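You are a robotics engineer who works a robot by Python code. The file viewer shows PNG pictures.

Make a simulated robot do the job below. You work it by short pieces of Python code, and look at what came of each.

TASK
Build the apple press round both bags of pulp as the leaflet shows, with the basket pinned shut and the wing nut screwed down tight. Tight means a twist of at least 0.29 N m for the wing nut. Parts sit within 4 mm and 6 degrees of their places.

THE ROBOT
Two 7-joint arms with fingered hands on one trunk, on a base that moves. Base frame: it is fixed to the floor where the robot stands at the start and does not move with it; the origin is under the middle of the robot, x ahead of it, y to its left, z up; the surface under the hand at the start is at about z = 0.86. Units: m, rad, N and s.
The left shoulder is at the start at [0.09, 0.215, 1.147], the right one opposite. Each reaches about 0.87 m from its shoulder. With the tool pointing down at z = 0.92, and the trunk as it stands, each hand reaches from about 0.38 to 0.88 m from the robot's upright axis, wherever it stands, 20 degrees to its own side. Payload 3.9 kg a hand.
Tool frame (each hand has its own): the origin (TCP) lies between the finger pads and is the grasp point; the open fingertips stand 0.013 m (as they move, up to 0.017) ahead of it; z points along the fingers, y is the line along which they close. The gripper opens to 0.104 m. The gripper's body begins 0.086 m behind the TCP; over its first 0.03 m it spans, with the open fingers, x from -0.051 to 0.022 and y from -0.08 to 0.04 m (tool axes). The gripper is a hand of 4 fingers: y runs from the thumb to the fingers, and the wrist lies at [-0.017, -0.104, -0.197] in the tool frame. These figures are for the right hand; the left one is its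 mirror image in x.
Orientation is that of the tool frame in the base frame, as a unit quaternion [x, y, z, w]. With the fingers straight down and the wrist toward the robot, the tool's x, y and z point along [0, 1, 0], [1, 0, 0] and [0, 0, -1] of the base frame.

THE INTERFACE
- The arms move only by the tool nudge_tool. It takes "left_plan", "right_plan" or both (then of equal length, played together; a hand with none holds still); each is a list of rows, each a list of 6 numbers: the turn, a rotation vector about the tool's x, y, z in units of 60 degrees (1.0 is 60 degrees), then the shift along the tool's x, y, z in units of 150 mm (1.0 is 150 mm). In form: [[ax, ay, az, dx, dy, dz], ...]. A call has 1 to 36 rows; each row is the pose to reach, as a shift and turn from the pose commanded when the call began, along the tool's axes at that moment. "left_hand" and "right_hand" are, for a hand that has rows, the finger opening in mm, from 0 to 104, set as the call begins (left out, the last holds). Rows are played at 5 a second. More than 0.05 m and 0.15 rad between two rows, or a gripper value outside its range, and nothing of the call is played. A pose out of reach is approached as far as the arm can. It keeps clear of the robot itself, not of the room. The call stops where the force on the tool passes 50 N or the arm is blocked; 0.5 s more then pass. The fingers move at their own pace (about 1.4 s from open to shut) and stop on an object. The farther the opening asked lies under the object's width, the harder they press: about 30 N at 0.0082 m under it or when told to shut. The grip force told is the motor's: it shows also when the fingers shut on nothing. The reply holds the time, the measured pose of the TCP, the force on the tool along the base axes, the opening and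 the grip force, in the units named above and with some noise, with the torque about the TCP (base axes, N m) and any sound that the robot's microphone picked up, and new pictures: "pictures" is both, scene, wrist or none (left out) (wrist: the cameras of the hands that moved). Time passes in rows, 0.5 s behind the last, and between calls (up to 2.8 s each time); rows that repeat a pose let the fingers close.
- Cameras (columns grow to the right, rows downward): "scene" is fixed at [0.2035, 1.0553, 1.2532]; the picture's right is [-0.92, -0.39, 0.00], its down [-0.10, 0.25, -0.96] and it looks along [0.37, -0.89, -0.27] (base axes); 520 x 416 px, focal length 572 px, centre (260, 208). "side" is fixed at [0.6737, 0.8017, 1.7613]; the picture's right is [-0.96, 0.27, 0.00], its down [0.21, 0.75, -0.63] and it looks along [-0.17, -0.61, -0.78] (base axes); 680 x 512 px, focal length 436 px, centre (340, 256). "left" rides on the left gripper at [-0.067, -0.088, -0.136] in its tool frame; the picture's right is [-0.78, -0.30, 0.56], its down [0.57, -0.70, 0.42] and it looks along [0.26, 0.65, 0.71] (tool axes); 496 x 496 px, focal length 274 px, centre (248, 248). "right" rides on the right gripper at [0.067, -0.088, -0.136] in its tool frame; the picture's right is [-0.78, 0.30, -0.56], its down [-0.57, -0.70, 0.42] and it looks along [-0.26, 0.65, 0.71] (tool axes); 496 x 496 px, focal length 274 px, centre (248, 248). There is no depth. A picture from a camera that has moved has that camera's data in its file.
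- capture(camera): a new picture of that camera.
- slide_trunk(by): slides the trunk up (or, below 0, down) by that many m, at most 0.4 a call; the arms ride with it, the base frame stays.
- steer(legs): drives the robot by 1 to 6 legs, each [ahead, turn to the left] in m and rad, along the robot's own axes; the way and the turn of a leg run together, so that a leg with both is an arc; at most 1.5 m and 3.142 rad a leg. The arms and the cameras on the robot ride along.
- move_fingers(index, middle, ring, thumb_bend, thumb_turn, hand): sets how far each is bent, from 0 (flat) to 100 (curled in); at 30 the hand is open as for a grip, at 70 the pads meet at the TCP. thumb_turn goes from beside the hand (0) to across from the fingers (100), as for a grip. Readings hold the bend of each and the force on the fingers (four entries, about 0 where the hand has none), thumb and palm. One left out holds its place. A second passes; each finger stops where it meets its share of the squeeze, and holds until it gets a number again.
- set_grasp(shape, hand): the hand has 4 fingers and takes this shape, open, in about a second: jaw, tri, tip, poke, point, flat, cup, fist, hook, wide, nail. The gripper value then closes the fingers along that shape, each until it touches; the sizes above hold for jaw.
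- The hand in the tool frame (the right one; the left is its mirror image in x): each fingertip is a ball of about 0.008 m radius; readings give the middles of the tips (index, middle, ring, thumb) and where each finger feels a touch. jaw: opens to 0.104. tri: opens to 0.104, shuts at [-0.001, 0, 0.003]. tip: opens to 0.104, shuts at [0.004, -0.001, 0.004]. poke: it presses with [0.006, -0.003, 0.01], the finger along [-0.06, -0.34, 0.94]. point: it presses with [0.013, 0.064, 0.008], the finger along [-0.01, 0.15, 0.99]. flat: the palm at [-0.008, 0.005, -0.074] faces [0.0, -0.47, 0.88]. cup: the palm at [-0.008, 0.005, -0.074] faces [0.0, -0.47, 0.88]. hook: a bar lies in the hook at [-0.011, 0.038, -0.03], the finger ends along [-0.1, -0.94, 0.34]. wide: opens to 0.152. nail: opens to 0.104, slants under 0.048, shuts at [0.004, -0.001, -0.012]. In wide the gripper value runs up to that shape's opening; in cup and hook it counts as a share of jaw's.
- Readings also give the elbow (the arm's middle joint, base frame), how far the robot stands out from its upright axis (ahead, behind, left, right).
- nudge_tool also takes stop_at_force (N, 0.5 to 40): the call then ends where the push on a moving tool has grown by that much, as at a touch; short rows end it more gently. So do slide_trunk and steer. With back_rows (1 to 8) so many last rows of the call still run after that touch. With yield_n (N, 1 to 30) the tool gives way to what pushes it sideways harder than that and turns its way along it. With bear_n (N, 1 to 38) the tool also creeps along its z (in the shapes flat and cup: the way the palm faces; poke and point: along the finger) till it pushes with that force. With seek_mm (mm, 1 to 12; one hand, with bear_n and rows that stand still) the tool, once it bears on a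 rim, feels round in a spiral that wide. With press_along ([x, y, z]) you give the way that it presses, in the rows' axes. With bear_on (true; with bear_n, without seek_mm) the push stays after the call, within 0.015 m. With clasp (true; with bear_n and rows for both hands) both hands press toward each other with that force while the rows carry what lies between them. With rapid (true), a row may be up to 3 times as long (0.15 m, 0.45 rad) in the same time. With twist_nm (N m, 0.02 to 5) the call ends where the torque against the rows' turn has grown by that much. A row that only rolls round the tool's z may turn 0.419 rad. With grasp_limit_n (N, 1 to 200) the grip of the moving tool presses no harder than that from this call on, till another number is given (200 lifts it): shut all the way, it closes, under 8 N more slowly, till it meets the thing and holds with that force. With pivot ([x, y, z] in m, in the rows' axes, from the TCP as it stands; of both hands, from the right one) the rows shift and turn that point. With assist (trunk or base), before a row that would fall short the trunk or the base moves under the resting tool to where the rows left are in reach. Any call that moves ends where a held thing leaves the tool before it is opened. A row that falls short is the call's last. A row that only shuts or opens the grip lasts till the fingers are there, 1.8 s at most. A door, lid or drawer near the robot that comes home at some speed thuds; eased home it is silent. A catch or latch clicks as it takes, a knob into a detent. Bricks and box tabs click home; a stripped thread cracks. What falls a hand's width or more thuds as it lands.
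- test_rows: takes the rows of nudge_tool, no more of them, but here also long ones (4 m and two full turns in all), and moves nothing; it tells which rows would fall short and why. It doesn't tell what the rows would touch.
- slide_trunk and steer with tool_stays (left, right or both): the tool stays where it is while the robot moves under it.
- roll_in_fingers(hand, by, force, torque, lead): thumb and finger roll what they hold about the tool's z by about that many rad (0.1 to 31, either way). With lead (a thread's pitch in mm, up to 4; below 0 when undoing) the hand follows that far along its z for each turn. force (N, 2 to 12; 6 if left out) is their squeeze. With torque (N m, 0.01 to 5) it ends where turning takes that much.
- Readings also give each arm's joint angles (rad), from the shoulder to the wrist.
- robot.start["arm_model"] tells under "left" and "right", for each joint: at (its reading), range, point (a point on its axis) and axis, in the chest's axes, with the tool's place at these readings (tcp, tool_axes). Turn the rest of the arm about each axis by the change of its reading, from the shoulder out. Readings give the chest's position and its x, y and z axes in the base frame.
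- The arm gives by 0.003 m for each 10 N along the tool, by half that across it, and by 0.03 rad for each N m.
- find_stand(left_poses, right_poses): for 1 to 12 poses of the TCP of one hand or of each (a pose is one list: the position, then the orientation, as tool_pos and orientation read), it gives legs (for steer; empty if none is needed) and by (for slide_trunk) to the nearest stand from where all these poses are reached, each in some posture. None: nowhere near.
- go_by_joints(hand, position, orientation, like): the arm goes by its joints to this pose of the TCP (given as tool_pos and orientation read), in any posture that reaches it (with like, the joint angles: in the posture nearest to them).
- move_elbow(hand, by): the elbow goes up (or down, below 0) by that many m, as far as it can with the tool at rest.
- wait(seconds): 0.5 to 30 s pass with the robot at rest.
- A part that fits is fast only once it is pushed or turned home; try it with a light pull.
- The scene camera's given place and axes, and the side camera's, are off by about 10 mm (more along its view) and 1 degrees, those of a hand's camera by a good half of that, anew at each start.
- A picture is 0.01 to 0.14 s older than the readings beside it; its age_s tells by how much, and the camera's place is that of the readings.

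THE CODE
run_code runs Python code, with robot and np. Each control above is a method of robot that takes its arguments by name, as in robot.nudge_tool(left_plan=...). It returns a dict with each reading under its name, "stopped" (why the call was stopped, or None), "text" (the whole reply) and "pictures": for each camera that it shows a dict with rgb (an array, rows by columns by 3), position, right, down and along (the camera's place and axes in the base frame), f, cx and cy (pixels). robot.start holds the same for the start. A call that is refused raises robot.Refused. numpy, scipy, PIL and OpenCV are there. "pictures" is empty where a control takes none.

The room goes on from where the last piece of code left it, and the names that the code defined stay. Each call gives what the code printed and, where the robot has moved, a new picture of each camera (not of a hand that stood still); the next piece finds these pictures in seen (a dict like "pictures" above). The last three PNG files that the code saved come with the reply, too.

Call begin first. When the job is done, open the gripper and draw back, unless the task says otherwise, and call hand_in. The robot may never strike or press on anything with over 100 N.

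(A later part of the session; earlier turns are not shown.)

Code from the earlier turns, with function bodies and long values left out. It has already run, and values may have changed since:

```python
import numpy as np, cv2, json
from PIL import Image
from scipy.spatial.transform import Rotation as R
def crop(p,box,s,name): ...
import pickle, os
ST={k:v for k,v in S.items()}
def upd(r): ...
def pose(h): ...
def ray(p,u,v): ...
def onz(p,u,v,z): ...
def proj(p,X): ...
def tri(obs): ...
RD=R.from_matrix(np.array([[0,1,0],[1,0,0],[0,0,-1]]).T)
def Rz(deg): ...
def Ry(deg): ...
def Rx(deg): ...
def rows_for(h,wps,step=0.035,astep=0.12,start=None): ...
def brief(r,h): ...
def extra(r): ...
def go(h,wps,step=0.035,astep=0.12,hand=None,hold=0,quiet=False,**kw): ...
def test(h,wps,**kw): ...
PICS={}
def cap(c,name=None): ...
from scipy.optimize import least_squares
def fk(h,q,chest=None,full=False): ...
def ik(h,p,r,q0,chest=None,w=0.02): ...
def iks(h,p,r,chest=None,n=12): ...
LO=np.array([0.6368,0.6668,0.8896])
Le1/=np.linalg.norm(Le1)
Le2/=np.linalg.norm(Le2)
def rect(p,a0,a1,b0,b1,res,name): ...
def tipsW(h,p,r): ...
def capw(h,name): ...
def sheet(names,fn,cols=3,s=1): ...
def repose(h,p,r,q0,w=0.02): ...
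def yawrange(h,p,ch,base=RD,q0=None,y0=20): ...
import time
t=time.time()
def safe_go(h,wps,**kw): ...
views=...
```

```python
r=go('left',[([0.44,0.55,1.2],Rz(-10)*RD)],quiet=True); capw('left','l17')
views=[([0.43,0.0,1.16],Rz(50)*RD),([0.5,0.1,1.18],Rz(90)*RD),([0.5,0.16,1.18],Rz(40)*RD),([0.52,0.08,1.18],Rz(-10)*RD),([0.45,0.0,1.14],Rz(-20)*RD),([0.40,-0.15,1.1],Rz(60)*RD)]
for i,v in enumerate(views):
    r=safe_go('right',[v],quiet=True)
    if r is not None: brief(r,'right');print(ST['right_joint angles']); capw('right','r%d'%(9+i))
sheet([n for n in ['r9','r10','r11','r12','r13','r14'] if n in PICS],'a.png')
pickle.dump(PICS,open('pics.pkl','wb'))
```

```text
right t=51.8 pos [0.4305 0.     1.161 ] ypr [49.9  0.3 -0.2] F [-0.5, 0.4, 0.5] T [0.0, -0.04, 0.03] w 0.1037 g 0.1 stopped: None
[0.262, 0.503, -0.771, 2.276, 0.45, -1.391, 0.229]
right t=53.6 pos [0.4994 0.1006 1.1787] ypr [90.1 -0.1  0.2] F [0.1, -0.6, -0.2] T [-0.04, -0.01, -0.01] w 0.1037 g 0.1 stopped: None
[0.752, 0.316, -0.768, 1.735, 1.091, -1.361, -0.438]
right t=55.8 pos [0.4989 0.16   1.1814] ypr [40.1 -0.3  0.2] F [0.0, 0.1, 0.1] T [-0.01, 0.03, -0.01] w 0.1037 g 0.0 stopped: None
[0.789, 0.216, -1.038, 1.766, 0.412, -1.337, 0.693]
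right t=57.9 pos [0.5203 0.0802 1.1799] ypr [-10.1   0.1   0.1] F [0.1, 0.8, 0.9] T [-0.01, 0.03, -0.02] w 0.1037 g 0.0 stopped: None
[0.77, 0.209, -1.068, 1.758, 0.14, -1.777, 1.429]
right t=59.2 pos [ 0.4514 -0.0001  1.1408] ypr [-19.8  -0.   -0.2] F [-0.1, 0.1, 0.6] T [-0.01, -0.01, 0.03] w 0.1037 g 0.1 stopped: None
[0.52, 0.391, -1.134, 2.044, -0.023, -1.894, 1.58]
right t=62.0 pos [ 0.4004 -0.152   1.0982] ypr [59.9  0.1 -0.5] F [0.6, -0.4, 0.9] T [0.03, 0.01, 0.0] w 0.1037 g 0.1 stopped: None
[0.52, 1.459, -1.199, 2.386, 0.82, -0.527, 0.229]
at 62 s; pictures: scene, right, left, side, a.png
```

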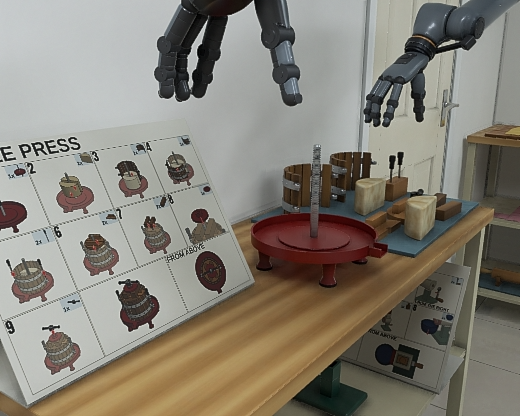

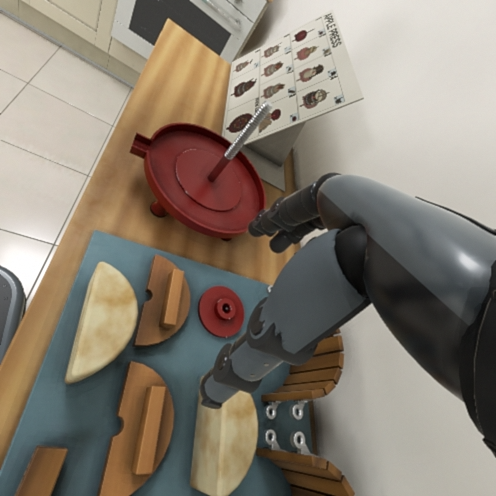

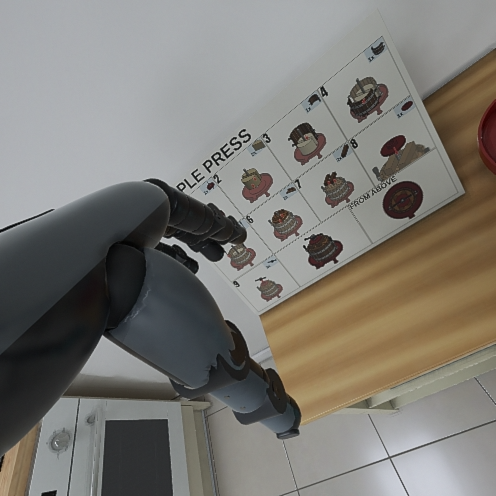

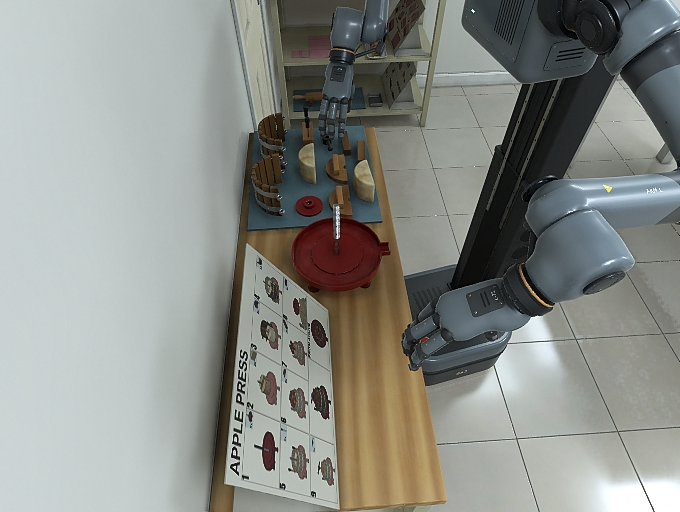

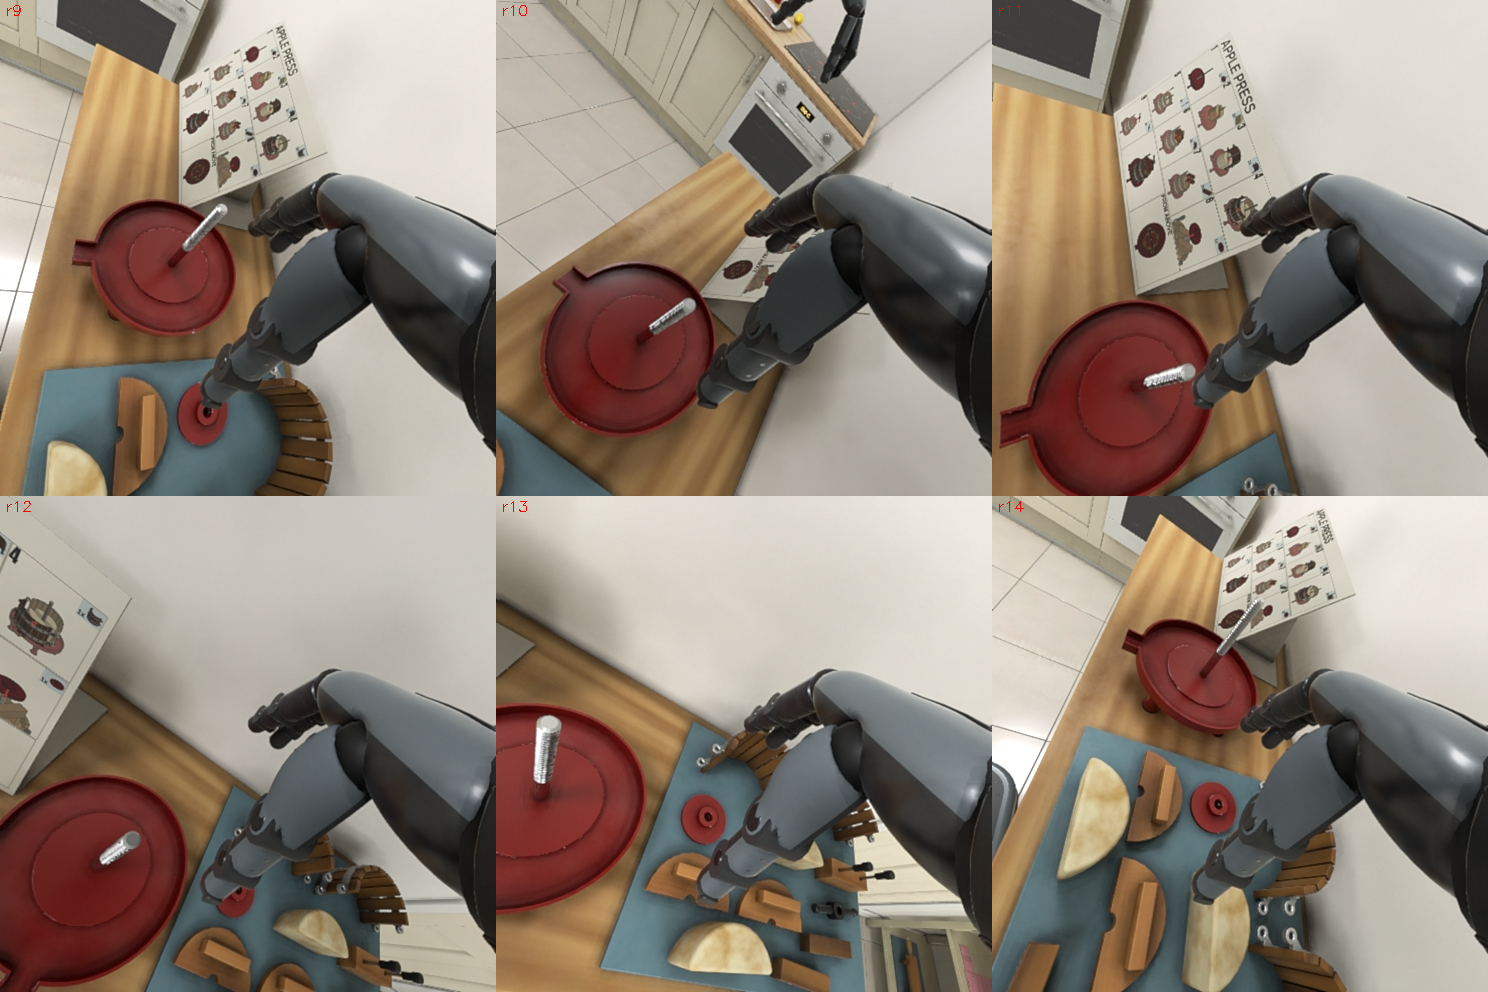

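```python
import os
print(os.cpu_count())
handmask={}
for h,pre in (('left','l'),('right','r')):
    st=np.stack([PICS[n]['rgb'].astype(float).mean(2) for n in PICS if n[0]==pre])
    m=(np.percentile(st,85,axis=0)<135).astype(np.uint8)
    poly=np.array([[0,222],[60,200],[140,172],[170,175],[252,222],[252,250],[228,268],[240,315],[290,380],[308,420],[300,445],[270,442],[225,410],[170,395],[105,345],[60,410],[0,465]])
    if h=='right': poly=poly*[-1,1]+[496,0]; 
    m=np.zeros((496,496),np.uint8); cv2.fillPoly(m,[poly.astype(np.int32)],1)
    if h=='right':
        m=np.maximum(m,np.roll(m,-25,0))
    handmask[pre]=cv2.dilate(m,np.ones((11,11),np.uint8))
sift=cv2.SIFT_create(contrastThreshold=0.015)
def feats(p,name):
    g=cv2.cvtColor(p['rgb'],cv2.COLOR_RGB2GRAY)
    msk=255*(1-handmask[name[0]]) if name[0] in 'lr' else np.full(g.shape,255,np.uint8)
    out={}
    g2=cv2.resize(g,None,fx=2,fy=2,interpolation=cv2.INTER_CUBIC); m2=cv2.resize(msk.astype(np.uint8),None,fx=2,fy=2,interpolation=cv2.INTER_NEAREST)
    k,d=sift.detectAndCompute(g2,m2)
    out['raw']=((np.array([x.pt for x in k])+0.25)/2,d)
    for key,(O,e1,e2,a,b) in {'leaf':(LO,Le1,Le2,np.arange(-0.03,0.45,0.0006),np.arange(0.3,-0.03,-0.0006)),
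        'tab':(np.array([0,0,0.91]),np.array([1.,0,0]),np.array([0,1.,0]),np.arange(0.25,0.75,0.0007),np.arange(0.3,-0.42,-0.0007))}.items():
        A,B=np.meshgrid(a,b); X=(O+A[...,None]*e1+B[...,None]*e2).reshape(-1,3)
        uv=proj(p,X).reshape(A.shape+(2,)).astype(np.float32)
        front=((X-p['position'])@p['along']>0.02).reshape(A.shape)
        im=cv2.remap(g,uv[...,0]-.5,uv[...,1]-.5,cv2.INTER_CUBIC); mm=cv2.remap(msk.astype(np.uint8),uv[...,0]-.5,uv[...,1]-.5,cv2.INTER_NEAREST)*front
        mm=cv2.erode(mm.astype(np.uint8),np.ones((15,15),np.uint8))
        k,d=sift.detectAndCompute(im,mm)
        if len(k)>3:
            pt=np.array([x.pt for x in k])-0.25
            X=O+(a[0]+pt[:,:1]*(a[1]-a[0]))*e1+(b[0]+pt[:,1:]*(b[1]-b[0]))*e2
            out[key]=(proj(p,X),d)
    return out
names=[n for n in PICS if n not in('sc0','sd0','l14')]
t=time.time()
FE={n:feats(PICS[n],n) for n in names}
print(time.time()-t,{n:[len(v[0]) for v in FE[n].values()] for n in names})
```

```text
2
25.600624322891235 {'r0': [971, 495], 'l0': [1725, 1027, 537], 'sc1': [6478, 4978, 963], 'sd1': [6915, 2365, 1825], 'r1': [902, 377], 'l1': [1657, 872, 804], 'l2': [1924, 1545, 695], 'l3': [3550, 2320], 'l4': [3599, 2201, 28], 'l5': [4106, 1809, 113], 'l6': [3813, 1950, 118], 'l7': [4044, 1172, 5], 'l8': [2181, 512], 'l9': [2127, 1831, 635], 'l10': [3137, 1283, 1494], 'l11': [1490, 924, 962], 'l12': [2281, 1138, 1061], 'l13': [2051, 116, 1288], 'l15': [2423, 1595, 1240], 'r2': [776, 5, 591], 'l16': [2574, 2184, 583], 'r3': [906, 597], 'r4': [937, 23, 652], 'r5': [768, 467], 'r6': [708, 412], 'r7': [1825, 456, 629], 'r8': [1077, 276, 606], 'l17': [3620, 3332, 326], 'r9': [1932, 776, 554], 'r10': [1901, 30, 406], 'r11': [1797, 1317, 365], 'r12': [1038, 447, 408], 'r13': [781, 522], 'r14':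 [2015, 589, 714]}
at 62 s; pictures: none, as the robot has not moved
```

```python
def camR(p): return np.array([p['right'],p['down'],p['along']],float).T
def epi(pa,pb,ua,ub):
    da=np.c_[(ua-[pa['cx'],pa['cy']])/pa['f'],np.ones(len(ua))]@camR(pa).T
    db=np.c_[(ub-[pb['cx'],pb['cy']])/pb['f'],np.ones(len(ub))]@camR(pb).T
    t=np.array(pb['position'])-np.array(pa['position'])
    e=np.einsum('ij,ij->i',np.cross(t,da),db)
    ga=np.cross(db,t)@camR(pa); gb=np.cross(t,da)@camR(pb)
    return e/np.sqrt((ga[:,:2]**2).sum(1)/pa['f']**2+(gb[:,:2]**2).sum(1)/pb['f']**2+1e-18)
t=time.time()
MT=[]
fl=cv2.FlannBasedMatcher(dict(algorithm=1,trees=2),dict(checks=24))
for i,a in enumerate(names):
    for b in names[i+1:]:
        UA=[];UB=[]
        for key in ('raw','leaf','tab'):
            if key in FE[a] and key in FE[b] and len(FE[a][key][0])>20 and len(FE[b][key][0])>20:
                da,db=FE[a][key][1][:3000],FE[b][key][1][:3000]
                D=(da*da).sum(1)[:,None]+(db*db).sum(1)[None]-2*da@db.T
                j=D.argmin(1); d1=D[np.arange(len(da)),j].copy(); D[np.arange(len(da)),j]=1e12; d2=D.min(1)
                ok=d1<0.55*d2
                ua=FE[a][key][0][:3000][ok];ub=FE[b][key][0][j[ok]]
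                if len(ua):
                    ok=np.abs(epi(PICS[a],PICS[b],ua,ub))<14
                    UA.append(ua[ok]);UB.append(ub[ok])
        if UA and sum(map(len,UA))>=6: MT.append((a,b,np.vstack(UA),np.vstack(UB)))
print(time.time()-t,len(MT),sum(len(m[2]) for m in MT))
import collections
c=collections.Counter()
for a,b,ua,ub in MT: c[(a[:2] if a[0]=='s' else a[0],b[:2] if b[0]=='s' else b[0])]+=len(ua)
print(c)
```

```text
16.33426833152771 487 50838
Counter({('l', 'l'): 25960, ('l', 'r'): 12308, ('r', 'r'): 5523, ('sc', 'l'): 3238, ('sd', 'l'): 1899, ('sd', 'r'): 916, ('sc', 'r'): 416, ('r', 'l'): 255, ('l', 'sd'): 140, ('sc', 'sd'): 130, ('l', 'sc'): 53})
at 62 s; pictures: none, as the robot has not moved
```

```python
def cid(n): return n[:2] if n[0]=='s' else n[0]
def corr(p,x):
    Rc=camR(p); U,_,Vt=np.linalg.svd(Rc); Rc=U@Vt
    Rn=Rc@R.from_rotvec(x[3:6]).as_matrix()
    q=dict(p); q['position']=np.array(p['position'])+Rc@x[:3]; q['right'],q['down'],q['along']=Rn.T
    return q
rng=np.random.default_rng(0)
MS=[]
for a,b,ua,ub in MT:
    k=rng.permutation(len(ua))[:40]; MS.append((a,b,ua[k],ub[k]))
ids=['l','r','sc','sd']
IA=np.concatenate([[names.index(a)]*len(ua) for a,b,ua,ub in MS]);IB=np.concatenate([[names.index(b)]*len(ua) for a,b,ua,ub in MS])
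NA=np.vstack([np.c_[(ua-[PICS[a]['cx'],PICS[a]['cy']])/PICS[a]['f'],np.ones(len(ua))] for a,b,ua,ub in MS])
NB=np.vstack([np.c_[(ub-[PICS[b]['cx'],PICS[b]['cy']])/PICS[b]['f'],np.ones(len(ub))] for a,b,ua,ub in MS])
FF=np.array([PICS[n]['f'] for n in names]); P0=np.array([PICS[n]['position'] for n in names]); R0=R.from_matrix(np.array([camR(PICS[n]) for n in names])).as_matrix()
CI=np.array([ids.index(cid(n)) for n in names]); NV=len(names)
def res(x,pv):
    X=x[:24].reshape(4,6)[CI]
    if pv: X=X+x[24:].reshape(NV,6)
    P=P0+np.einsum('nij,nj->ni',R0,X[:,:3]); Rn=R0@R.from_rotvec(X[:,3:]).as_matrix()
    da=np.einsum('nij,nj->ni',Rn[IA],NA);db=np.einsum('nij,nj->ni',Rn[IB],NB);t=P[IB]-P[IA]
    c=np.cross(t,da); e=(c*db).sum(1)
    ga=np.einsum('ni,nij->nj',np.cross(db,t),Rn[IA]);gb=np.einsum('ni,nij->nj',c,Rn[IB])
    return e/np.sqrt((ga[:,:2]**2).sum(1)/FF[IA]**2+(gb[:,:2]**2).sum(1)/FF[IB]**2+1e-18)
def solve(x,pv,sig,it=6):
    pr=np.r_[[.006]*3,[.011]*3,[.006]*3,[.011]*3,[.012]*3,[.02]*3,[.012]*3,[.02]*3]
    if pv: pr=np.r_[pr,np.concatenate([np.r_[[.0005]*3,[.0015]*3] if n[0]!='s' else [1e-5]*6 for n in names])]
    for _ in range(it):
        r0=res(x,pv); w=1/(1+(r0/sig)**2)**2/ (0.4**2) /4
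        J=np.stack([(res(x+1e-6*np.eye(len(x))[i],pv)-r0)/1e-6 for i in range(len(x))],1)
        H=J.T@(J*w[:,None])+np.diag(1/pr**2); x=x-np.linalg.solve(H,J.T@(w*r0)+x/pr**2)
    r0=res(x,pv); print('med',np.median(np.abs(r0)))
    return x,np.sqrt(np.diag(np.linalg.inv(H)))
x=np.zeros(24)
for sg in (8,3,1.5): x,sd_=solve(x,False,sg,4); print(x.reshape(4,6))
x2,sd_=solve(np.r_[x,np.zeros(NV*6)],True,1.0,5); print(x2[:24].reshape(4,6)); print(sd_[:24].reshape(4,6)); print(x2[24:].reshape(NV,6).std(0))
```

```text
med 0.9590030671508089
[[ 0.0033  0.0015  0.0066  0.0067  0.0018 -0.0056]
 [-0.0021  0.0015 -0.007  -0.0052  0.0046  0.0039]
 [ 0.0102  0.0279  0.001   0.0061 -0.012  -0.0021]
 [ 0.0069  0.0014  0.0054  0.0044 -0.0063  0.0152]]
med 0.8307826665595535
[[-0.002  -0.0031  0.0006  0.0044  0.0022 -0.0055]
 [ 0.0026  0.0008 -0.0138  0.0007  0.0045  0.0058]
 [ 0.0086  0.0106 -0.0024 -0.003  -0.0101 -0.0105]
 [ 0.0093 -0.0076 -0.0009  0.0001 -0.0088  0.015 ]]
med 0.8129208276645007
[[-0.0027 -0.0039  0.0001  0.0035  0.0023 -0.0055]
 [ 0.0037  0.0015 -0.0142  0.0029  0.0032  0.0069]
 [ 0.0069  0.008  -0.0025 -0.0044 -0.0083 -0.0129]
 [ 0.0078 -0.0094 -0.0008 -0.0013 -0.0077  0.0126]]
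med 0.4582402126672394
[[ 0.0005 -0.0014  0.0041  0.0029  0.0015 -0.006 ]
 [ 0.      0.0039 -0.0107  0.0034  0.0038  0.0067]
 [ 0.0046  0.0115 -0.0009 -0.0061 -0.0055 -0.0152]
 [ 0.0056 -0.0048  0.0039 -0.0001 -0.0052  0.0097]]
[[0.0021 0.0016 0.0027 0.0007 0.0007 0.0007]
 [0.0021 0.0016 0.0027 0.0007 0.0007 0.0007]
 [0.0017 0.004  0.0014 0.0024 0.002  0.0015]
 [0.0012 0.0025 0.0031 0.0011 0.0011 0.0011]]
[0.0004 0.0003 0.0004 0.0009 0.0009 0.0008]
at 62 s; pictures: none, as the robot has not moved
```

```python
for i in range(4):
    r=robot.capture(camera='right'); p=r['pictures']['right']
    print(p['position'],p['along'],r.get('right_tool_pos'),r.get('right_orientation'),r.get('time'))
print(r['text'])
for i in range(3):
    r=upd(robot.wait(seconds=0.5)); print(r['right_tool_pos'],r['right_orientation'],r['left_tool_pos'],r['left_orientation'],r['right_joint angles'],r['right_ft_force'],r['robot x, y, heading'])
NA0=NA.copy();NB0=NB.copy()
def setint(z):
    global NA,NB
    z=z.reshape(4,2)
    def u(N,I):
        k=z[CI[I]]; r2=(N[:,:2]**2).sum(1)
        M=N.copy(); M[:,:2]*=(1+k[:,0]+k[:,1]*r2)[:,None]; return M
    NA=u(NA0,IA);NB=u(NB0,IB)
def res2(y):
    setint(y[:8]); return res(y[8:],True)
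pr=np.r_[[.02,.05]*4,[.006]*3,[.011]*3,[.006]*3,[.011]*3,[.012]*3,[.02]*3,[.012]*3,[.02]*3,np.concatenate([np.r_[[.0005]*3,[.0015]*3] if n[0]!='s' else [1e-5]*6 for n in names])]
y=np.r_[np.zeros(8),x2]
for _ in range(5):
    r0=res2(y); w=1/(1+(r0/1.0)**2)**2/0.16/4
    J=np.stack([(res2(y+1e-6*np.eye(len(y))[i])-r0)/1e-6 for i in range(len(y))],1)
    H=J.T@(J*w[:,None])+np.diag(1/pr**2); y=y-np.linalg.solve(H,J.T@(w*r0)+y/pr**2)
print(np.median(np.abs(res2(y))),y[:8],np.sqrt(np.diag(np.linalg.inv(H)))[:8]); print(y[8:32].reshape(4,6)); print(y[32:].reshape(NV,6).std(0))
```

```text
[ 0.2969 -0.194   1.2348] [ 0.5602  0.423  -0.7122] None None None
[ 0.2969 -0.194   1.2348] [ 0.5602  0.423  -0.7122] None None None
[ 0.2969 -0.194   1.2348] [ 0.5602  0.423  -0.7122] None None None
[ 0.2969 -0.194   1.2348] [ 0.5602  0.423  -0.7122] None None None
taken
[0.4004, -0.1519, 1.0982] [0.262, 0.965, -0.003, 0.004] [0.4387, 0.5485, 1.1994] [0.767, 0.642, 0.0, 0.0] [0.522, 1.457, -1.199, 2.386, 0.82, -0.531, 0.232] [-0.3, -0.1, 0.0] [-0.002, -0.0031, -0.001]
[0.4003, -0.1518, 1.0982] [0.262, 0.965, -0.003, 0.004] [0.4387, 0.5487, 1.1994] [0.767, 0.642, 0.0, 0.0] [0.522, 1.457, -1.199, 2.386, 0.82, -0.531, 0.232] [0.4, -0.5, 0.0] [-0.002, -0.0031, -0.001]
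[0.4003, -0.1517, 1.0982] [0.262, 0.965, -0.003, 0.004] [0.4387, 0.5487, 1.1994] [0.767, 0.642, 0.0, 0.0] [0.522, 1.457, -1.199, 2.386, 0.82, -0.531, 0.232] [-0.1, -0.6, 0.2] [-0.002, -0.0031, -0.001]
0.45861909285949914 [-0.0025  0.     -0.0015 -0.0001 -0.0041 -0.0124 -0.001  -0.02  ] [0.001  0.0007 0.0011 0.0008 0.0067 0.0197 0.0037 0.0105]
[[ 0.001  -0.0012  0.0039  0.0025  0.0018 -0.006 ]
 [-0.0006  0.0043 -0.0107  0.0038  0.0039  0.0067]
 [ 0.0046  0.0123 -0.0045 -0.0059 -0.0051 -0.0152]
 [ 0.007  -0.005   0.0015 -0.0007 -0.0063  0.0105]]
[0.0004 0.0003 0.0004 0.001  0.001  0.0008]
at 64 s; pictures: scene, side
```

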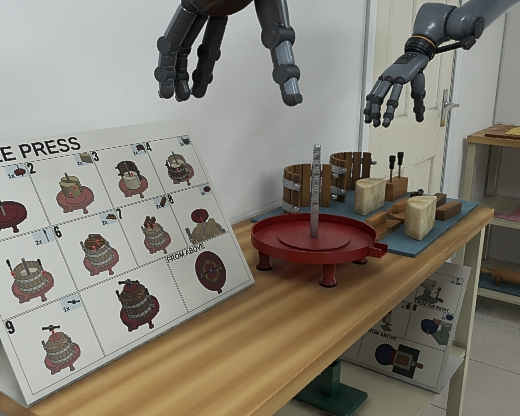

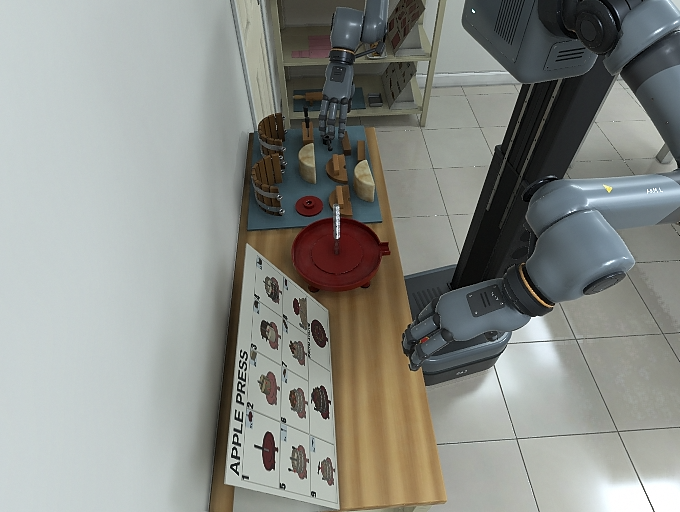

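```python
NA,NB=NA0,NB0
def capw(h,name):
    upd(robot.wait(seconds=0.5)); p=cap(h,name); p['tool']=pose(h); return p
lv=[([0.50,0.52,1.15],Rz(-10)*Ry(-35)*RD),([0.42,0.52,1.08],Rz(-10)*Ry(20)*RD),([0.46,0.42,1.08],Rz(-10)*Rx(-30)*RD),([0.47,0.6,1.1],Rz(-20)*Rx(30)*RD),([0.44,0.45,1.05],Rz(-30)*Ry(-30)*RD),([0.44,0.55,1.2],Rz(-10)*RD)]
for i,v in enumerate(lv):
    r=safe_go('left',[v],quiet=True)
    if r is not None: brief(r,'left');print(ST['left_joint angles']); capw('left','l%d'%(18+i))
rv=[([0.45,-0.1,1.12],Rz(40)*Ry(-30)*RD),([0.42,-0.1,1.1],Rz(40)*Rx(30)*RD),([0.42,0.03,1.16],Rz(40)*Ry(25)*RD),([0.46,0.12,1.2],Rz(40)*Rx(-25)*RD),([0.5,0.16,1.2],Rz(30)*Ry(-25)*RD),([0.45,-0.2,1.1],Rz(20)*Ry(20)*RD)]
for i,v in enumerate(rv):
    r=safe_go('right',[v],quiet=True)
    if r is not None: brief(r,'right');print(ST['right_joint angles']); capw('right','r%d'%(15+i))
sheet([n for n in ['l18','l19','l20','l21','l22','l23','r15','r16','r17','r18','r19','r20'] if n in PICS],'a.png',4,0.7)
```

```text
left t=65.3 pos [0.5023 0.5203 1.1505] ypr [ -9.7 -35.1   0.1] F [0.4, 0.5, -0.3] T [0.01, 0.01, 0.0] w 0.1039 g 0.1 stopped: None
[-0.34, 0.635, 0.485, 1.827, 1.506, -0.686, -0.81]
left t=68.1 pos [0.4194 0.5207 1.0809] ypr [-9.9 20.1 -0.1] F [-0.4, 0.1, -0.1] T [0.02, 0.02, 0.02] w 0.1039 g 0.0 stopped: None
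[-0.223, 1.04, 0.101, 1.768, 1.082, -1.253, -0.124]
left t=70.1 pos [0.4619 0.4202 1.0795] ypr [ -9.9   0.4 -30.2] F [0.1, -0.2, -0.1] T [0.03, -0.01, 0.02] w 0.1039 g 0.1 stopped: None
[-0.192, 0.787, 0.248, 1.698, 1.47, -1.171, -0.239]
left t=72.8 pos [0.4683 0.6003 1.1019] ypr [-20.1  -0.3  30.1] F [1.0, 0.0, -0.6] T [0.02, 0.0, 0.0] w 0.1039 g 0.0 stopped: None
[-0.354, 0.885, 0.215, 1.785, 0.742, -0.737, -0.518]
left t=75.1 pos [0.44   0.4502 1.0492] ypr [-30.2 -29.8   0.4] F [0.0, 0.2, 0.3] T [0.02, 0.0, -0.03] w 0.1039 g 0.1 stopped: None
[-0.414, 0.682, 0.353, 1.695, 1.866, -0.874, -1.307]
left t=77.3 pos [0.4387 0.552  1.1999] ypr [-10.    0.1  -0.2] F [0.1, -0.2, 0.2] T [0.02, -0.01, -0.02] w 0.1039 g 0.2 stopped: None
[-0.567, 1.255, 0.489, 1.89, 1.47, -0.948, -0.216]
right t=79.4 pos [ 0.449  -0.0982  1.1204] ypr [ 39.9 -30.    0.5] F [-1.1, 0.4, -0.5] T [0.03, 0.0, -0.01] w 0.1037 g 0.0 stopped: None
[-0.18, 0.948, -0.686, 2.215, -0.023, -0.278, 0.625]
right t=81.8 pos [ 0.4205 -0.1007  1.1016] ypr [39.9 -0.2 29.7] F [-0.2, -0.5, -0.2] T [-0.02, 0.01, 0.03] w 0.1037 g 0.1 stopped: None
[0.808, 1.356, -1.398, 2.199, 1.454, -0.335, 0.321]
right t=84.0 pos [0.4186 0.0294 1.1589] ypr [40.  25.  -0.1] F [0.5, 0.4, 0.0] T [0.0, 0.03, -0.02] w 0.1037 g 0.1 stopped: None
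[1.241, 0.728, -1.436, 2.1, 1.114, -1.292, 0.972]
right t=86.2 pos [0.4586 0.1207 1.1999] ypr [ 40.2   0.1 -25.1] F [0.1, 0.2, 0.5] T [-0.02, 0.02, 0.01] w 0.1037 g 0.0 stopped: None
[1.407, 0.422, -1.623, 2.009, 0.539, -1.47, 1.206]
right t=88.2 pos [0.5009 0.1586 1.2004] ypr [ 29.8 -25.1   0.3] F [-0.3, 0.0, 0.1] T [0.04, -0.02, 0.02] w 0.1037 g 0.0 stopped: None
[1.161, 0.532, -1.604, 1.939, -0.042, -1.115, 1.651]
right t=91.4 pos [ 0.4513 -0.2005  1.0994] ypr [20.2 19.5  0.4] F [0.0, -0.6, -0.4] T [0.02, 0.01, -0.02] w 0.1037 g 0.2 stopped: None
[1.178, 1.365, -1.742, 2.22, 0.902, -0.824, 1.028]
at 92 s; pictures: scene, right, side, a.png
```

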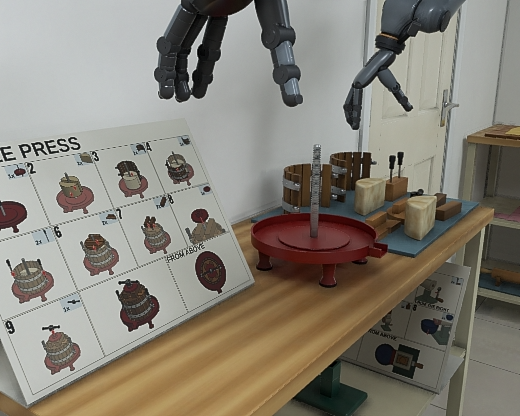

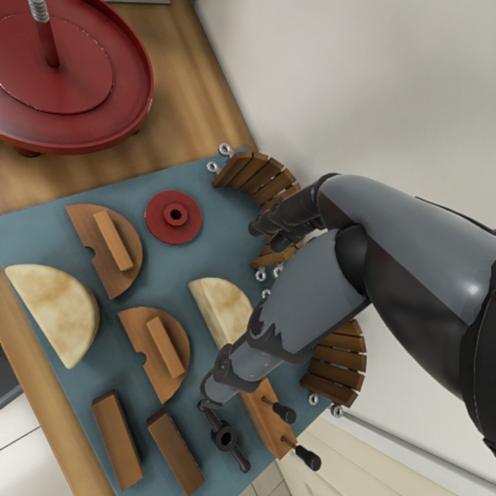

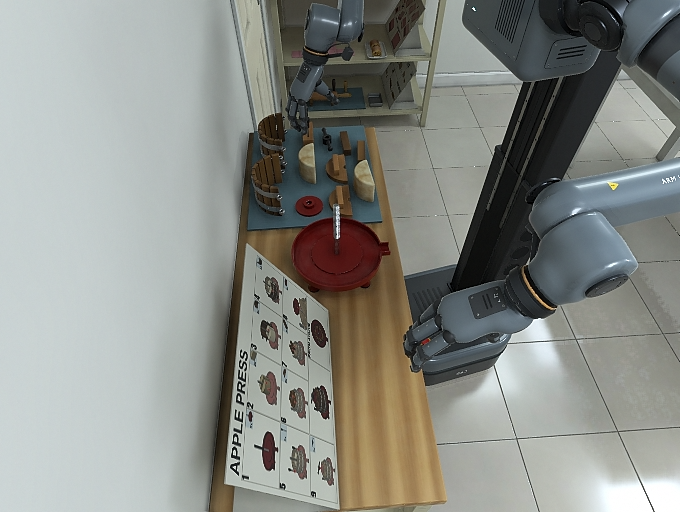

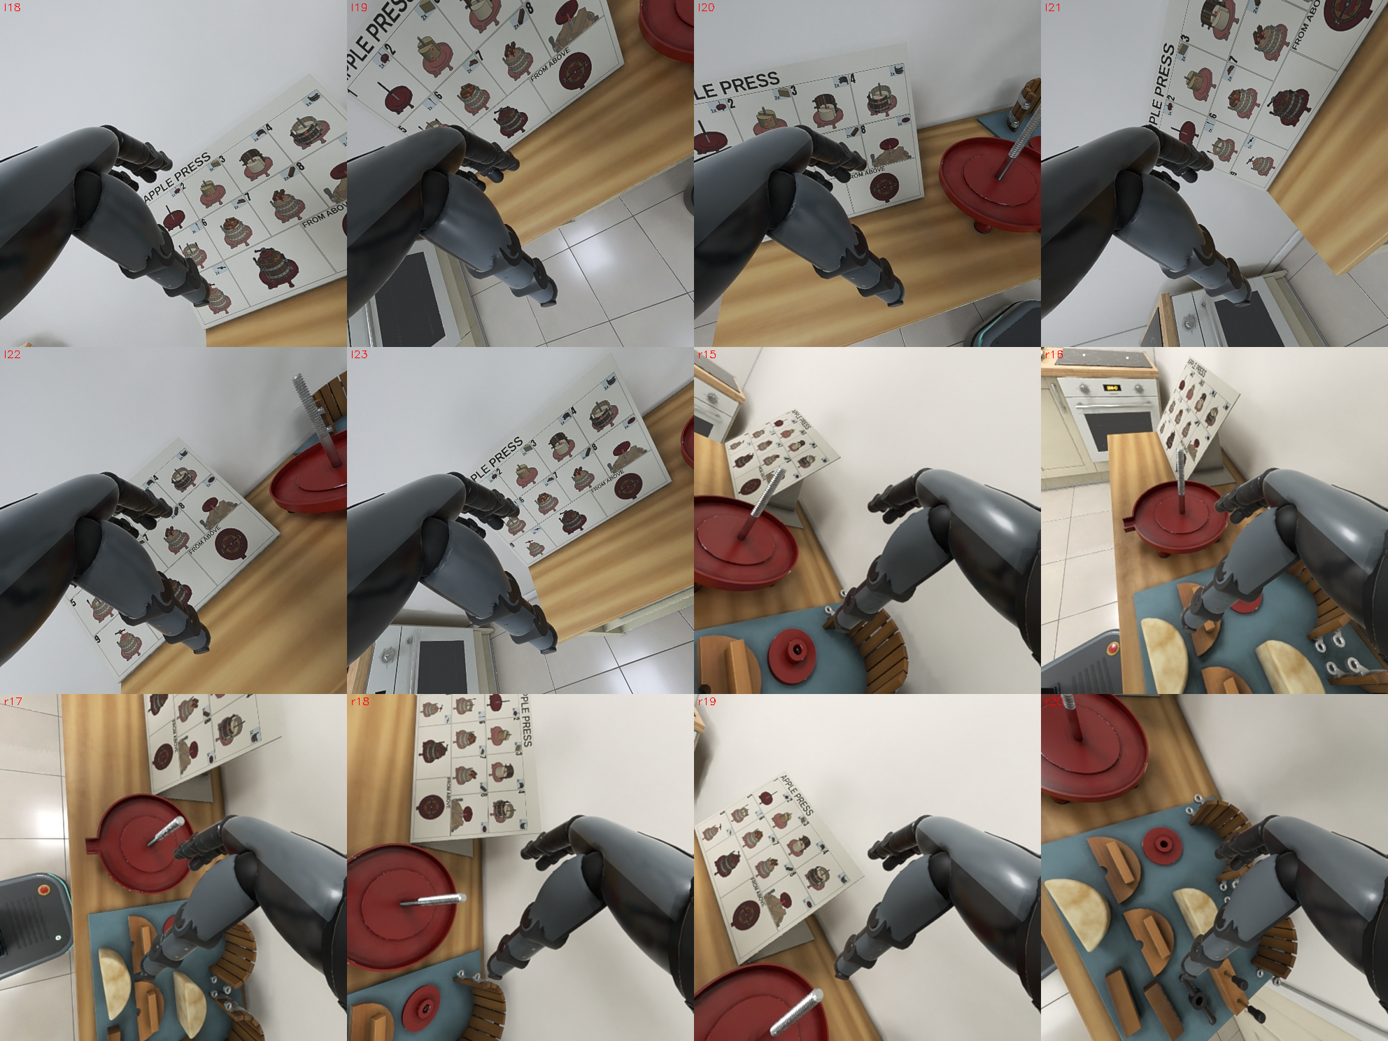

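```python
pickle.dump(PICS,open('pics.pkl','wb'))
names=[n for n in PICS if n not in('sc0','sd0','l14')]
for n in names:
    if n not in FE: FE[n]=feats(PICS[n],n)
XC={k:x2[:24].reshape(4,6)[i] for i,k in enumerate(ids)}
CP={n:corr(PICS[n],XC[cid(n)]) for n in names}
par={}
def find(a):
    while par.setdefault(a,a)!=a: par[a]=par[par[a]]; a=par[a]
    return a
t=time.time()
for i,a in enumerate(names):
    for b in names[i+1:]:
        for key in ('raw','leaf','tab'):
            if key in FE[a] and key in FE[b] and len(FE[a][key][0])>20 and len(FE[b][key][0])>20:
                da,db=FE[a][key][1][:3000],FE[b][key][1][:3000]
                D=(da*da).sum(1)[:,None]+(db*db).sum(1)[None]-2*da@db.T
                j=D.argmin(1); d1=D[np.arange(len(da)),j].copy(); D[np.arange(len(da)),j]=1e12; d2=D.min(1)
                ia=np.where(d1<0.5*d2)[0]
                if len(ia):
                    ok=np.abs(epi(CP[a],CP[b],FE[a][key][0][ia],FE[b][key][0][j[ia]]))<4
                    for u in ia[ok]: par[find((a,key,int(u)))]=find((b,key,int(j[u])))
TR=collections.defaultdict(list)
for k in list(par): TR[find(k)].append(k)
tracks=[]
for tr in TR.values():
    c=collections.Counter(k[0] for k in tr); tr=[k for k in tr if c[k[0]]==1]
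    if len(tr)<3: continue
    obs=[(k[0],*FE[k[0]][k[1]][0][k[2]]) for k in tr]
    while len(obs)>=3:
        X,e=tri([(CP[n],u,v) for n,u,v in obs]); e=np.linalg.norm(e,axis=1)
        if e.max()<4: tracks.append((X,obs)); break
        obs.pop(int(e.argmax()))
print(time.time()-t,len(tracks),sum(len(o) for X,o in tracks))
```

```text
40.442585468292236 5624 30011
at 92 s; pictures: none, as the robot has not moved
```

```python
import scipy.sparse as sp, scipy.sparse.linalg as spl
NV=len(names)
OV=np.array([names.index(n) for X,o in tracks for n,u,v in o]); OP=np.array([i for i,(X,o) in enumerate(tracks) for _ in o]); OU=np.array([[u,v] for X,o in tracks for n,u,v in o])
XP=np.array([X for X,o in tracks])
FF=np.array([PICS[n]['f'] for n in names]); CC=np.array([[PICS[n]['cx'],PICS[n]['cy']] for n in names]); P0=np.array([PICS[n]['position'] for n in names]); R0=R.from_matrix(np.array([camR(PICS[n]) for n in names])).as_matrix()
CI=np.array([ids.index(cid(n)) for n in names])
def rp(Xv,XP):
    P=P0+np.einsum('nij,nj->ni',R0,Xv[:,:3]); Rn=R0@R.from_rotvec(Xv[:,3:]).as_matrix()
    c=np.einsum('nij,ni->nj',Rn[OV],XP[OP]-P[OV])
    return c[:,:2]/c[:,2:]*FF[OV,None]+CC[OV]-OU
def ba(xm,xv,XP,sp_,sr_,it=8):
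    pr=np.r_[[.006]*3,[.011]*3,[.006]*3,[.011]*3,[.012]*3,[.02]*3,[.012]*3,[.02]*3,np.concatenate([np.r_[[sp_]*3,[sr_]*3] if n[0]!='s' else [1e-6]*6 for n in names])]
    no=len(OV); nc=24+6*NV
    for _ in range(it):
        Xv=xm[CI]+xv; r0=rp(Xv,XP); w=1/np.sqrt(1+(r0**2).sum(1)/0.6**2)/0.5
        rows=[];cols=[];vals=[]
        for k in range(6):
            d=np.zeros(6);d[k]=1e-6; Jk=(rp(Xv+d,XP)-r0)/1e-6*w[:,None]
            for a in range(2):
                for cc in (CI[OV]*6+k,24+OV*6+k): rows.append(np.arange(no)*2+a);cols.append(cc);vals.append(Jk[:,a])
        for k in range(3):
            d=np.zeros(3);d[k]=1e-6; Jk=(rp(Xv,XP+d)-r0)/1e-6*w[:,None]
            for a in range(2): rows.append(np.arange(no)*2+a);cols.append(nc+OP*3+k);vals.append(Jk[:,a])
        J=sp.csr_matrix((np.concatenate(vals),(np.concatenate(rows),np.concatenate(cols))),shape=(2*no,nc+3*len(XP)))
        H=(J.T@J).tocsr(); g=J.T@(r0*w[:,None]).ravel()
        xc=np.r_[xm.ravel(),xv.ravel()]
        A=H[:nc,:nc].toarray()+np.diag(1/pr**2); B=H[:nc,nc:]; Cb=H[nc:,nc:].tobsr((3,3)); Ci=sp.bsr_matrix((np.linalg.inv(Cb.data+np.eye(3)*1.0),Cb.indices,Cb.indptr),shape=Cb.shape).tocsr()
        Sx=A-(B@Ci@B.T).toarray(); gc=g[:nc]+xc/pr**2
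        dc=-np.linalg.solve(Sx,gc-B@(Ci@g[nc:])); dp=-Ci@(g[nc:]+B.T@dc)
        xm=xm+dc[:24].reshape(4,6); xv=xv+dc[24:].reshape(NV,6); XP=XP+dp.reshape(-1,3)
    r0=rp(xm[CI]+xv,XP); print('med',np.median(np.linalg.norm(r0,axis=1)))
    return xm,xv,XP,np.sqrt(np.diag(np.linalg.inv(Sx)))[:24].reshape(4,6),r0
xm0=x2[:24].reshape(4,6)
xm,xv,XP1,s_,r0=ba(xm0,np.zeros((NV,6)),XP,1e-5,1e-5); print(xm);print(s_)
xm,xv,XP2,s_,r0=ba(xm,np.zeros((NV,6)),XP1,7e-4,2e-3); print(xm);print(s_)
for i,n in enumerate(names): print(n,(OV==i).sum(),np.round(xv[i]*1000,1))
```

```text
med 0.40289747009103144
[[ 0.0003 -0.0024  0.003   0.0039 -0.0006 -0.0048]
 [ 0.0011  0.0034 -0.011   0.0045  0.0045  0.0071]
 [ 0.0047  0.0104 -0.0014 -0.0056 -0.0062 -0.0127]
 [ 0.0035 -0.0065  0.0018 -0.0005 -0.0037  0.0088]]
[[0.     0.     0.     0.0001 0.0001 0.    ]
 [0.0001 0.0001 0.     0.0001 0.0001 0.0001]
 [0.0009 0.001  0.0004 0.0011 0.0011 0.0009]
 [0.0008 0.0006 0.0004 0.0006 0.0008 0.0008]]
med 0.1839263816366708
[[-0.0005 -0.0022  0.0036  0.0022  0.002  -0.0053]
 [ 0.0005  0.0035 -0.0113  0.0038  0.0036  0.0069]
 [ 0.0056  0.0104 -0.0011 -0.0065 -0.0073 -0.0141]
 [ 0.0015 -0.0046  0.0032  0.0007 -0.0015  0.0062]]
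[[0.0004 0.0004 0.0004 0.0007 0.0007 0.0007]
 [0.0004 0.0004 0.0004 0.0007 0.0007 0.0007]
 [0.001  0.0011 0.0007 0.0012 0.0012 0.001 ]
 [0.001  0.0008 0.0008 0.0008 0.001  0.0009]]
r0 112 [-0.1 -0.2 -0.4  0.6 -0.8 -1.3]
l0 402 [-0.3  0.4 -0.5 -1.1  0.4  1.2]
sc1 686 [ 0.  0. -0. -0. -0. -0.]
sd1 490 [ 0. -0.  0.  0. -0.  0.]
r1 67 [-0.3  0.1 -0.4  0.6 -1.1 -0.7]
l1 531 [0.1 0.2 0.4 1.4 0.1 1.5]
l2 740 [-0.4 -0.1  0.8 -1.7 -0.2 -1.7]
l3 1072 [ 0.8  0.2  0.8  2.  -0.8  1.3]
l4 1072 [ 0.7  0.3  0.8 -1.3 -0.9  0.8]
l5 1135 [-0.9  0.2  0.4 -0.8 -1.2 -0.8]
l6 1090 [-0.4 -0.3 -1.3 -0.5  0.9 -0.9]
l7 510 [ 0.1 -1.1 -0.7  0.6 -1.  -0.5]
l8 113 [-1.1  0.1 -0.1  0.2  0.2 -1.6]
l9 1028 [-0.1 -0.3  0.5 -1.1  0.8 -0.8]
l10 714 [ 0.   0.1 -0.8  1.3  1.1 -0.9]
l11 349 [ 0.9 -0.4 -0.1  0.2  1.2  1.2]
l12 867 [ 0.8 -0.1  0.3  0.7 -0.2  0.7]
l13 210 [ 0.4  0.4  0.8 -0.6  0.8 -0.1]
l15 724 [-0.5  0.1 -0.1  0.5 -0.4 -1.8]
r2 198 [0.4 0.3 0.2 0.3 1.4 0.9]
l16 1096 [-0.1 -0.1  0.5  1.   0.2  0.6]
r3 134 [ 0.1  0.5 -0.3  0.1 -0.7  0.6]
r4 99 [ 0.6  0.1  0.6 -1.5  1.5 -0.6]
r5 118 [-0.6 -0.4  1.1  1.5 -0.1  1.7]
r6 42 [-0.2 -0.1 -0.1  0.2 -2.1 -1.7]
r7 380 [-0.  -0.1 -0.8  0.   1.7  2.5]
r8 240 [ 0.6  0.5 -0.7 -1.2  1.  -0.8]
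l17 1718 [-0.2  0.1 -0.3 -0.5 -0.8  0.1]
r9 683 [-1.  -0.3  0.2  0.9  0.7  1.6]
r10 80 [ 0.2  0.1 -0.6 -0.9 -0.8  0.2]
r11 911 [ 0.2  0.4  0.8 -1.2  1.  -0.7]
r12 477 [ 0.  -0.3 -0.2 -0.6  0.4  0.1]
r13 113 [ 0.2  0.2  0.6  0.  -0.8 -0.3]
r14 559 [-0.4 -1.   0.2  1.4  0.1 -0.6]
l18 1455 [-0.2  0.4 -0.1 -1.8 -1.3 -0.3]
l19 1216 [ 0.6 -0.7 -0.1  1.4  0.5  1.1]
l20 1042 [-0.2  0.3  0.2  0.4 -1.2  0.1]
l21 1096 [ 0.2 -0.1 -0.4  0.2  1.3  0.6]
l22 803 [ 0.2  0.4 -0.4 -0.4  1.6  0.5]
l23 1722 [-0.6 -0.  -0.5 -0.1 -1.1 -0.5]
r15 441 [ 0.2  0.1  0.7  0.5 -1.2  0.3]
r16 492 [ 0.1 -0.  -0.6 -0.4  0.1  0.9]
r17 566 [-0.1  0.   0.  -1.2  0.8 -1.2]
r18 1133 [-0.1  0.3  0.3  1.5  1.  -1. ]
r19 1163 [ 0.8 -0.5 -0.1  0.  -0.4 -0.5]
r20 122 [-0.7  0.3 -0.6 -0.8 -1.5  0.9]
at 92 s; pictures: none, as the robot has not moved
```

```python
XC={k:xm[i] for i,k in enumerate(ids)}
CP={n:corr(PICS[n],xm[CI[i]]+xv[i]) for i,n in enumerate(names)}
CID={'left':'l','right':'r','scene':'sc','side':'sd'}
def snap(c,name=None,settle=True):
    if settle and c in('left','right'): upd(robot.wait(seconds=0.5))
    p=corr(cap(c),XC[CID[c]])
    if c in('left','right'): p['tool']=pose(c)
    if name: CP[name]=p
    return p
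def zoom(n,X,half=40,s=5,curves=None,pts=None,grid=True,gamma=1.0):
    p=CP[n] if isinstance(n,str) else n
    c=proj(p,X)[0] if len(X)==3 else np.array(X,float)
    hx,hy=(half,half) if np.isscalar(half) else half
    u0,v0=int(c[0]-hx),int(c[1]-hy)
    M=np.array([[s,0,(-u0+0.5)*s-0.5],[0,s,(-v0+0.5)*s-0.5]],float)
    im=cv2.warpAffine(p['rgb'],M,(int(2*hx*s),int(2*hy*s)),flags=cv2.INTER_CUBIC)
    if gamma!=1: im=(255*(im/255.)**gamma).astype(np.uint8)
    im=np.ascontiguousarray(im)
    if curves is not None:
        for k,cv in enumerate(curves):
            uv=(proj(p,cv)-[u0,v0])*s-0.5
            cv2.polylines(im,[np.clip(uv*16,-1e6,1e6).astype(np.int32)],False,(0,255,0),1,cv2.LINE_AA,4)
    if pts is not None:
        for q in proj(p,pts):
            q=(q-[u0,v0])*s
            if np.abs(q).max()<1e5: cv2.drawMarker(im,(int(q[0]),int(q[1])),(255,0,255),cv2.MARKER_CROSS,9,1)
    if grid:
        g=10 if s>=4 else 20
        for u in range((u0//g+1)*g,u0+2*hx,g):
            cv2.line(im,(int((u-u0)*s),0),(int((u-u0)*s),6),(255,255,0),1); cv2.putText(im,str(u),(int((u-u0)*s)-10,16),0,0.33,(255,255,0),1)
        for v in range((v0//g+1)*g,v0+2*hy,g):
            cv2.line(im,(0,int((v-v0)*s)),(6,int((v-v0)*s)),(255,255,0),1); cv2.putText(im,str(v),(8,int((v-v0)*s)+3),0,0.33,(255,255,0),1)
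    if isinstance(n,str): cv2.putText(im,n,(im.shape[1]-45,im.shape[0]-6),0,0.5,(0,255,255),1)
    return im
def tile(ims,fn,cols=3):
    H=max(i.shape[0] for i in ims)+4;W=max(i.shape[1] for i in ims)+4
    rows=(len(ims)+cols-1)//cols
    out=np.zeros((H*rows,W*cols,3),np.uint8)
    for k,i in enumerate(ims): out[(k//cols)*H:(k//cols)*H+i.shape[0],(k%cols)*W:(k%cols)*W+i.shape[1]]=i
    Image.fromarray(out).save(fn)
def T(*obs):
    X,e=tri([(CP[n],u,v) for n,u,v in obs]); print(X,[tuple(x) for x in np.array(e).tolist()]); return X
def ortho(n,z,c,half=0.1,res=0.0004,curves=None,gamma=1.0):
    p=CP[n] if isinstance(n,str) else n
    k=np.arange(-half,half,res)+res/2
    Y,Xg=np.meshgrid(c[1]-k,c[0]-k)
    P=np.stack([Xg,Y,np.full_like(Y,z)],-1)
    uv=proj(p,P.reshape(-1,3)).reshape(Y.shape+(2,)).astype(np.float32)
    im=cv2.remap(p['rgb'],uv[...,0]-.5,uv[...,1]-.5,cv2.INTER_CUBIC)
    if gamma!=1: im=(255*(im/255.)**gamma).astype(np.uint8)
    im=np.ascontiguousarray(im)
    g=0.02 if half>0.045 else 0.01
    for x in np.arange(np.ceil((c[0]-half)/g)*g,c[0]+half,g):
        v=int((c[0]+half-x)/res); cv2.line(im,(0,v),(6,v),(255,255,0),1); cv2.putText(im,'%.2f'%x,(8,v+3),0,0.33,(255,255,0),1)
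    for y in np.arange(np.ceil((c[1]-half)/g)*g,c[1]+half,g):
        u=int((c[1]+half-y)/res); cv2.line(im,(u,0),(u,6),(255,255,0),1); cv2.putText(im,'%.2f'%y,(u-14,16),0,0.33,(255,255,0),1)
    if curves is not None:
        for cv in curves:
            uv=np.c_[(c[1]+half-cv[:,1])/res-.5,(c[0]+half-cv[:,0])/res-.5]
            cv2.polylines(im,[(uv*16).astype(np.int32)],False,(0,255,0),1,cv2.LINE_AA,4)
    if isinstance(n,str): cv2.putText(im,n,(im.shape[1]-45,im.shape[0]-6),0,0.5,(0,255,255),1)
    return im
T(('r9',45,371),('r8',19,300),('r14',94,231),('l10',479,176),('r13',106,473))
T(('r13',196,226),('r12',233,290),('l13',273,281),('r11',283,433),('l10',281,176))
T(('r9',220,210),('r10',193,305),('r13',52,228),('r12',133,342),('l11',407,283))
T(('r9',175,263),('r10',145,340),('r13',45,297),('r8',131,157),('l10',346,230))
```

```text
[0.3275 0.0096 0.869 ] [(0.1, 0.8), (-2.0, 1.6), (0.4, -0.8), (-0.9, -0.0), (-0.7, -0.4)]
[ 0.6983 -0.0615  0.8667] [(1.0, 0.2), (0.2, 0.2), (0.1, 0.5), (-0.7, -0.3), (-0.5, 0.0)]
[0.4929 0.124  1.076 ] [(1.6, -0.4), (-0.1, 0.8), (0.4, 1.6), (-2.5, 1.9), (-0.8, -0.6)]
[0.4943 0.1226 0.9167] [(-1.4, 0.0), (1.5, -0.5), (1.3, 0.0), (1.6, -0.1), (1.0, 0.2)]
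at 92 s; pictures: none, as the robot has not moved
```

```python
from scipy.ndimage import map_coordinates, gaussian_filter
def circ(c,r,z,a0=0,a1=360,n=48):
    a=np.radians(np.linspace(a0,a1,n)); return np.c_[c[0]+r*np.cos(a),c[1]+r*np.sin(a),np.full(n,z)]
def seg(a,b,n=12): return np.linspace(np.array(a,float),np.array(b,float),n)
def smooth(p):
    if 'sm' not in p: p['sm']=gaussian_filter(np.sqrt(p['rgb'].astype(np.float32))*16,(0.6,0.6,0))
    return p['sm']
def edgefit(model,x0,views,rngs=(5,3,2,1.5),prior=None,mask=True,thr=3,verbose=True):
    x=np.array(x0,float); x00=x.copy()
    for rg in rngs:
        obs=[]
        for n in views:
            p=CP[n]; im=smooth(p); cs=model(x,p)
            for k,cv in enumerate(cs):
                if cv is None: continue
                uv=proj(p,cv); t=np.gradient(uv,axis=0); t/=np.linalg.norm(t,axis=1)[:,None]+1e-9; nr=np.c_[-t[:,1],t[:,0]]
                H,W=im.shape[:2]
                ok=(uv[:,0]>rg+2)&(uv[:,0]<W-rg-2)&(uv[:,1]>rg+2)&(uv[:,1]<H-rg-2)&((cv-p['position'])@p['along']>0.02)
                if mask and n[0] in 'lr':
                    ok&=handmask[n[0]][np.clip(uv[:,1],0,495).astype(int),np.clip(uv[:,0],0,495).astype(int)]==0
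                if not ok.any(): continue
                s=np.arange(-rg-0.5,rg+0.51,0.25)
                Q=uv[:,None]+s[None,:,None]*nr[:,None]
                V=np.stack([sum(map_coordinates(im[...,c],[Q[...,1]-.5+o*t[:,1:2],Q[...,0]-.5+o*t[:,:1]],order=1,mode='nearest') for o in(-1,0,1))/3 for c in range(3)],-1)
                G=np.linalg.norm(V[:,4:]-V[:,:-4],axis=2); ss=s[2:-2]
                Gw=G*np.exp(-0.5*(ss/(rg*1.0))**2)
                j=Gw.argmax(1); g=G[np.arange(len(j)),j]
                ok&=(g>thr)&(j>0)&(j<len(ss)-1)
                if ok.any(): obs.append((n,k,np.where(ok)[0],(uv+ss[j][:,None]*nr)[ok],nr[ok]))
        def f(x):
            cache={}; out=[]
            for n,k,i,q,nr in obs:
                if n not in cache: cache[n]=model(x,CP[n])
                cv=cache[n][k]
                out.append(((proj(CP[n],cv[i])-q)*nr).sum(1) if cv is not None else np.zeros(len(i)))
            if prior is not None: out.append((x-x00)/np.array(prior)*0.5)
            return np.concatenate(out)
        s=least_squares(f,x,loss='cauchy',f_scale=max(0.5,rg/4),x_scale=0.001,diff_step=None,max_nfev=15); x=s.x
    if verbose: print('fit',x,'n',len(s.fun),'med',np.round(np.median(np.abs(s.fun)),2))
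    return x
def m_tray(x,p=None): return [circ(x[:2],x[2],x[3]),circ(x[:2],x[4],x[5],n=72),circ(x[:2],x[6],x[5],n=72)]
tv=['r9','r10','r11','r12','r13','r17','r18','r8','l10','l11','l12','l13','l15']
tile([ortho(n,0.917,[0.4935,0.123],0.15,0.0006,gamma=0.7) for n in ['r9','r10','r11','l11','l12','r17']],'a.png')
```

```text
at 92 s; pictures: a.png
```

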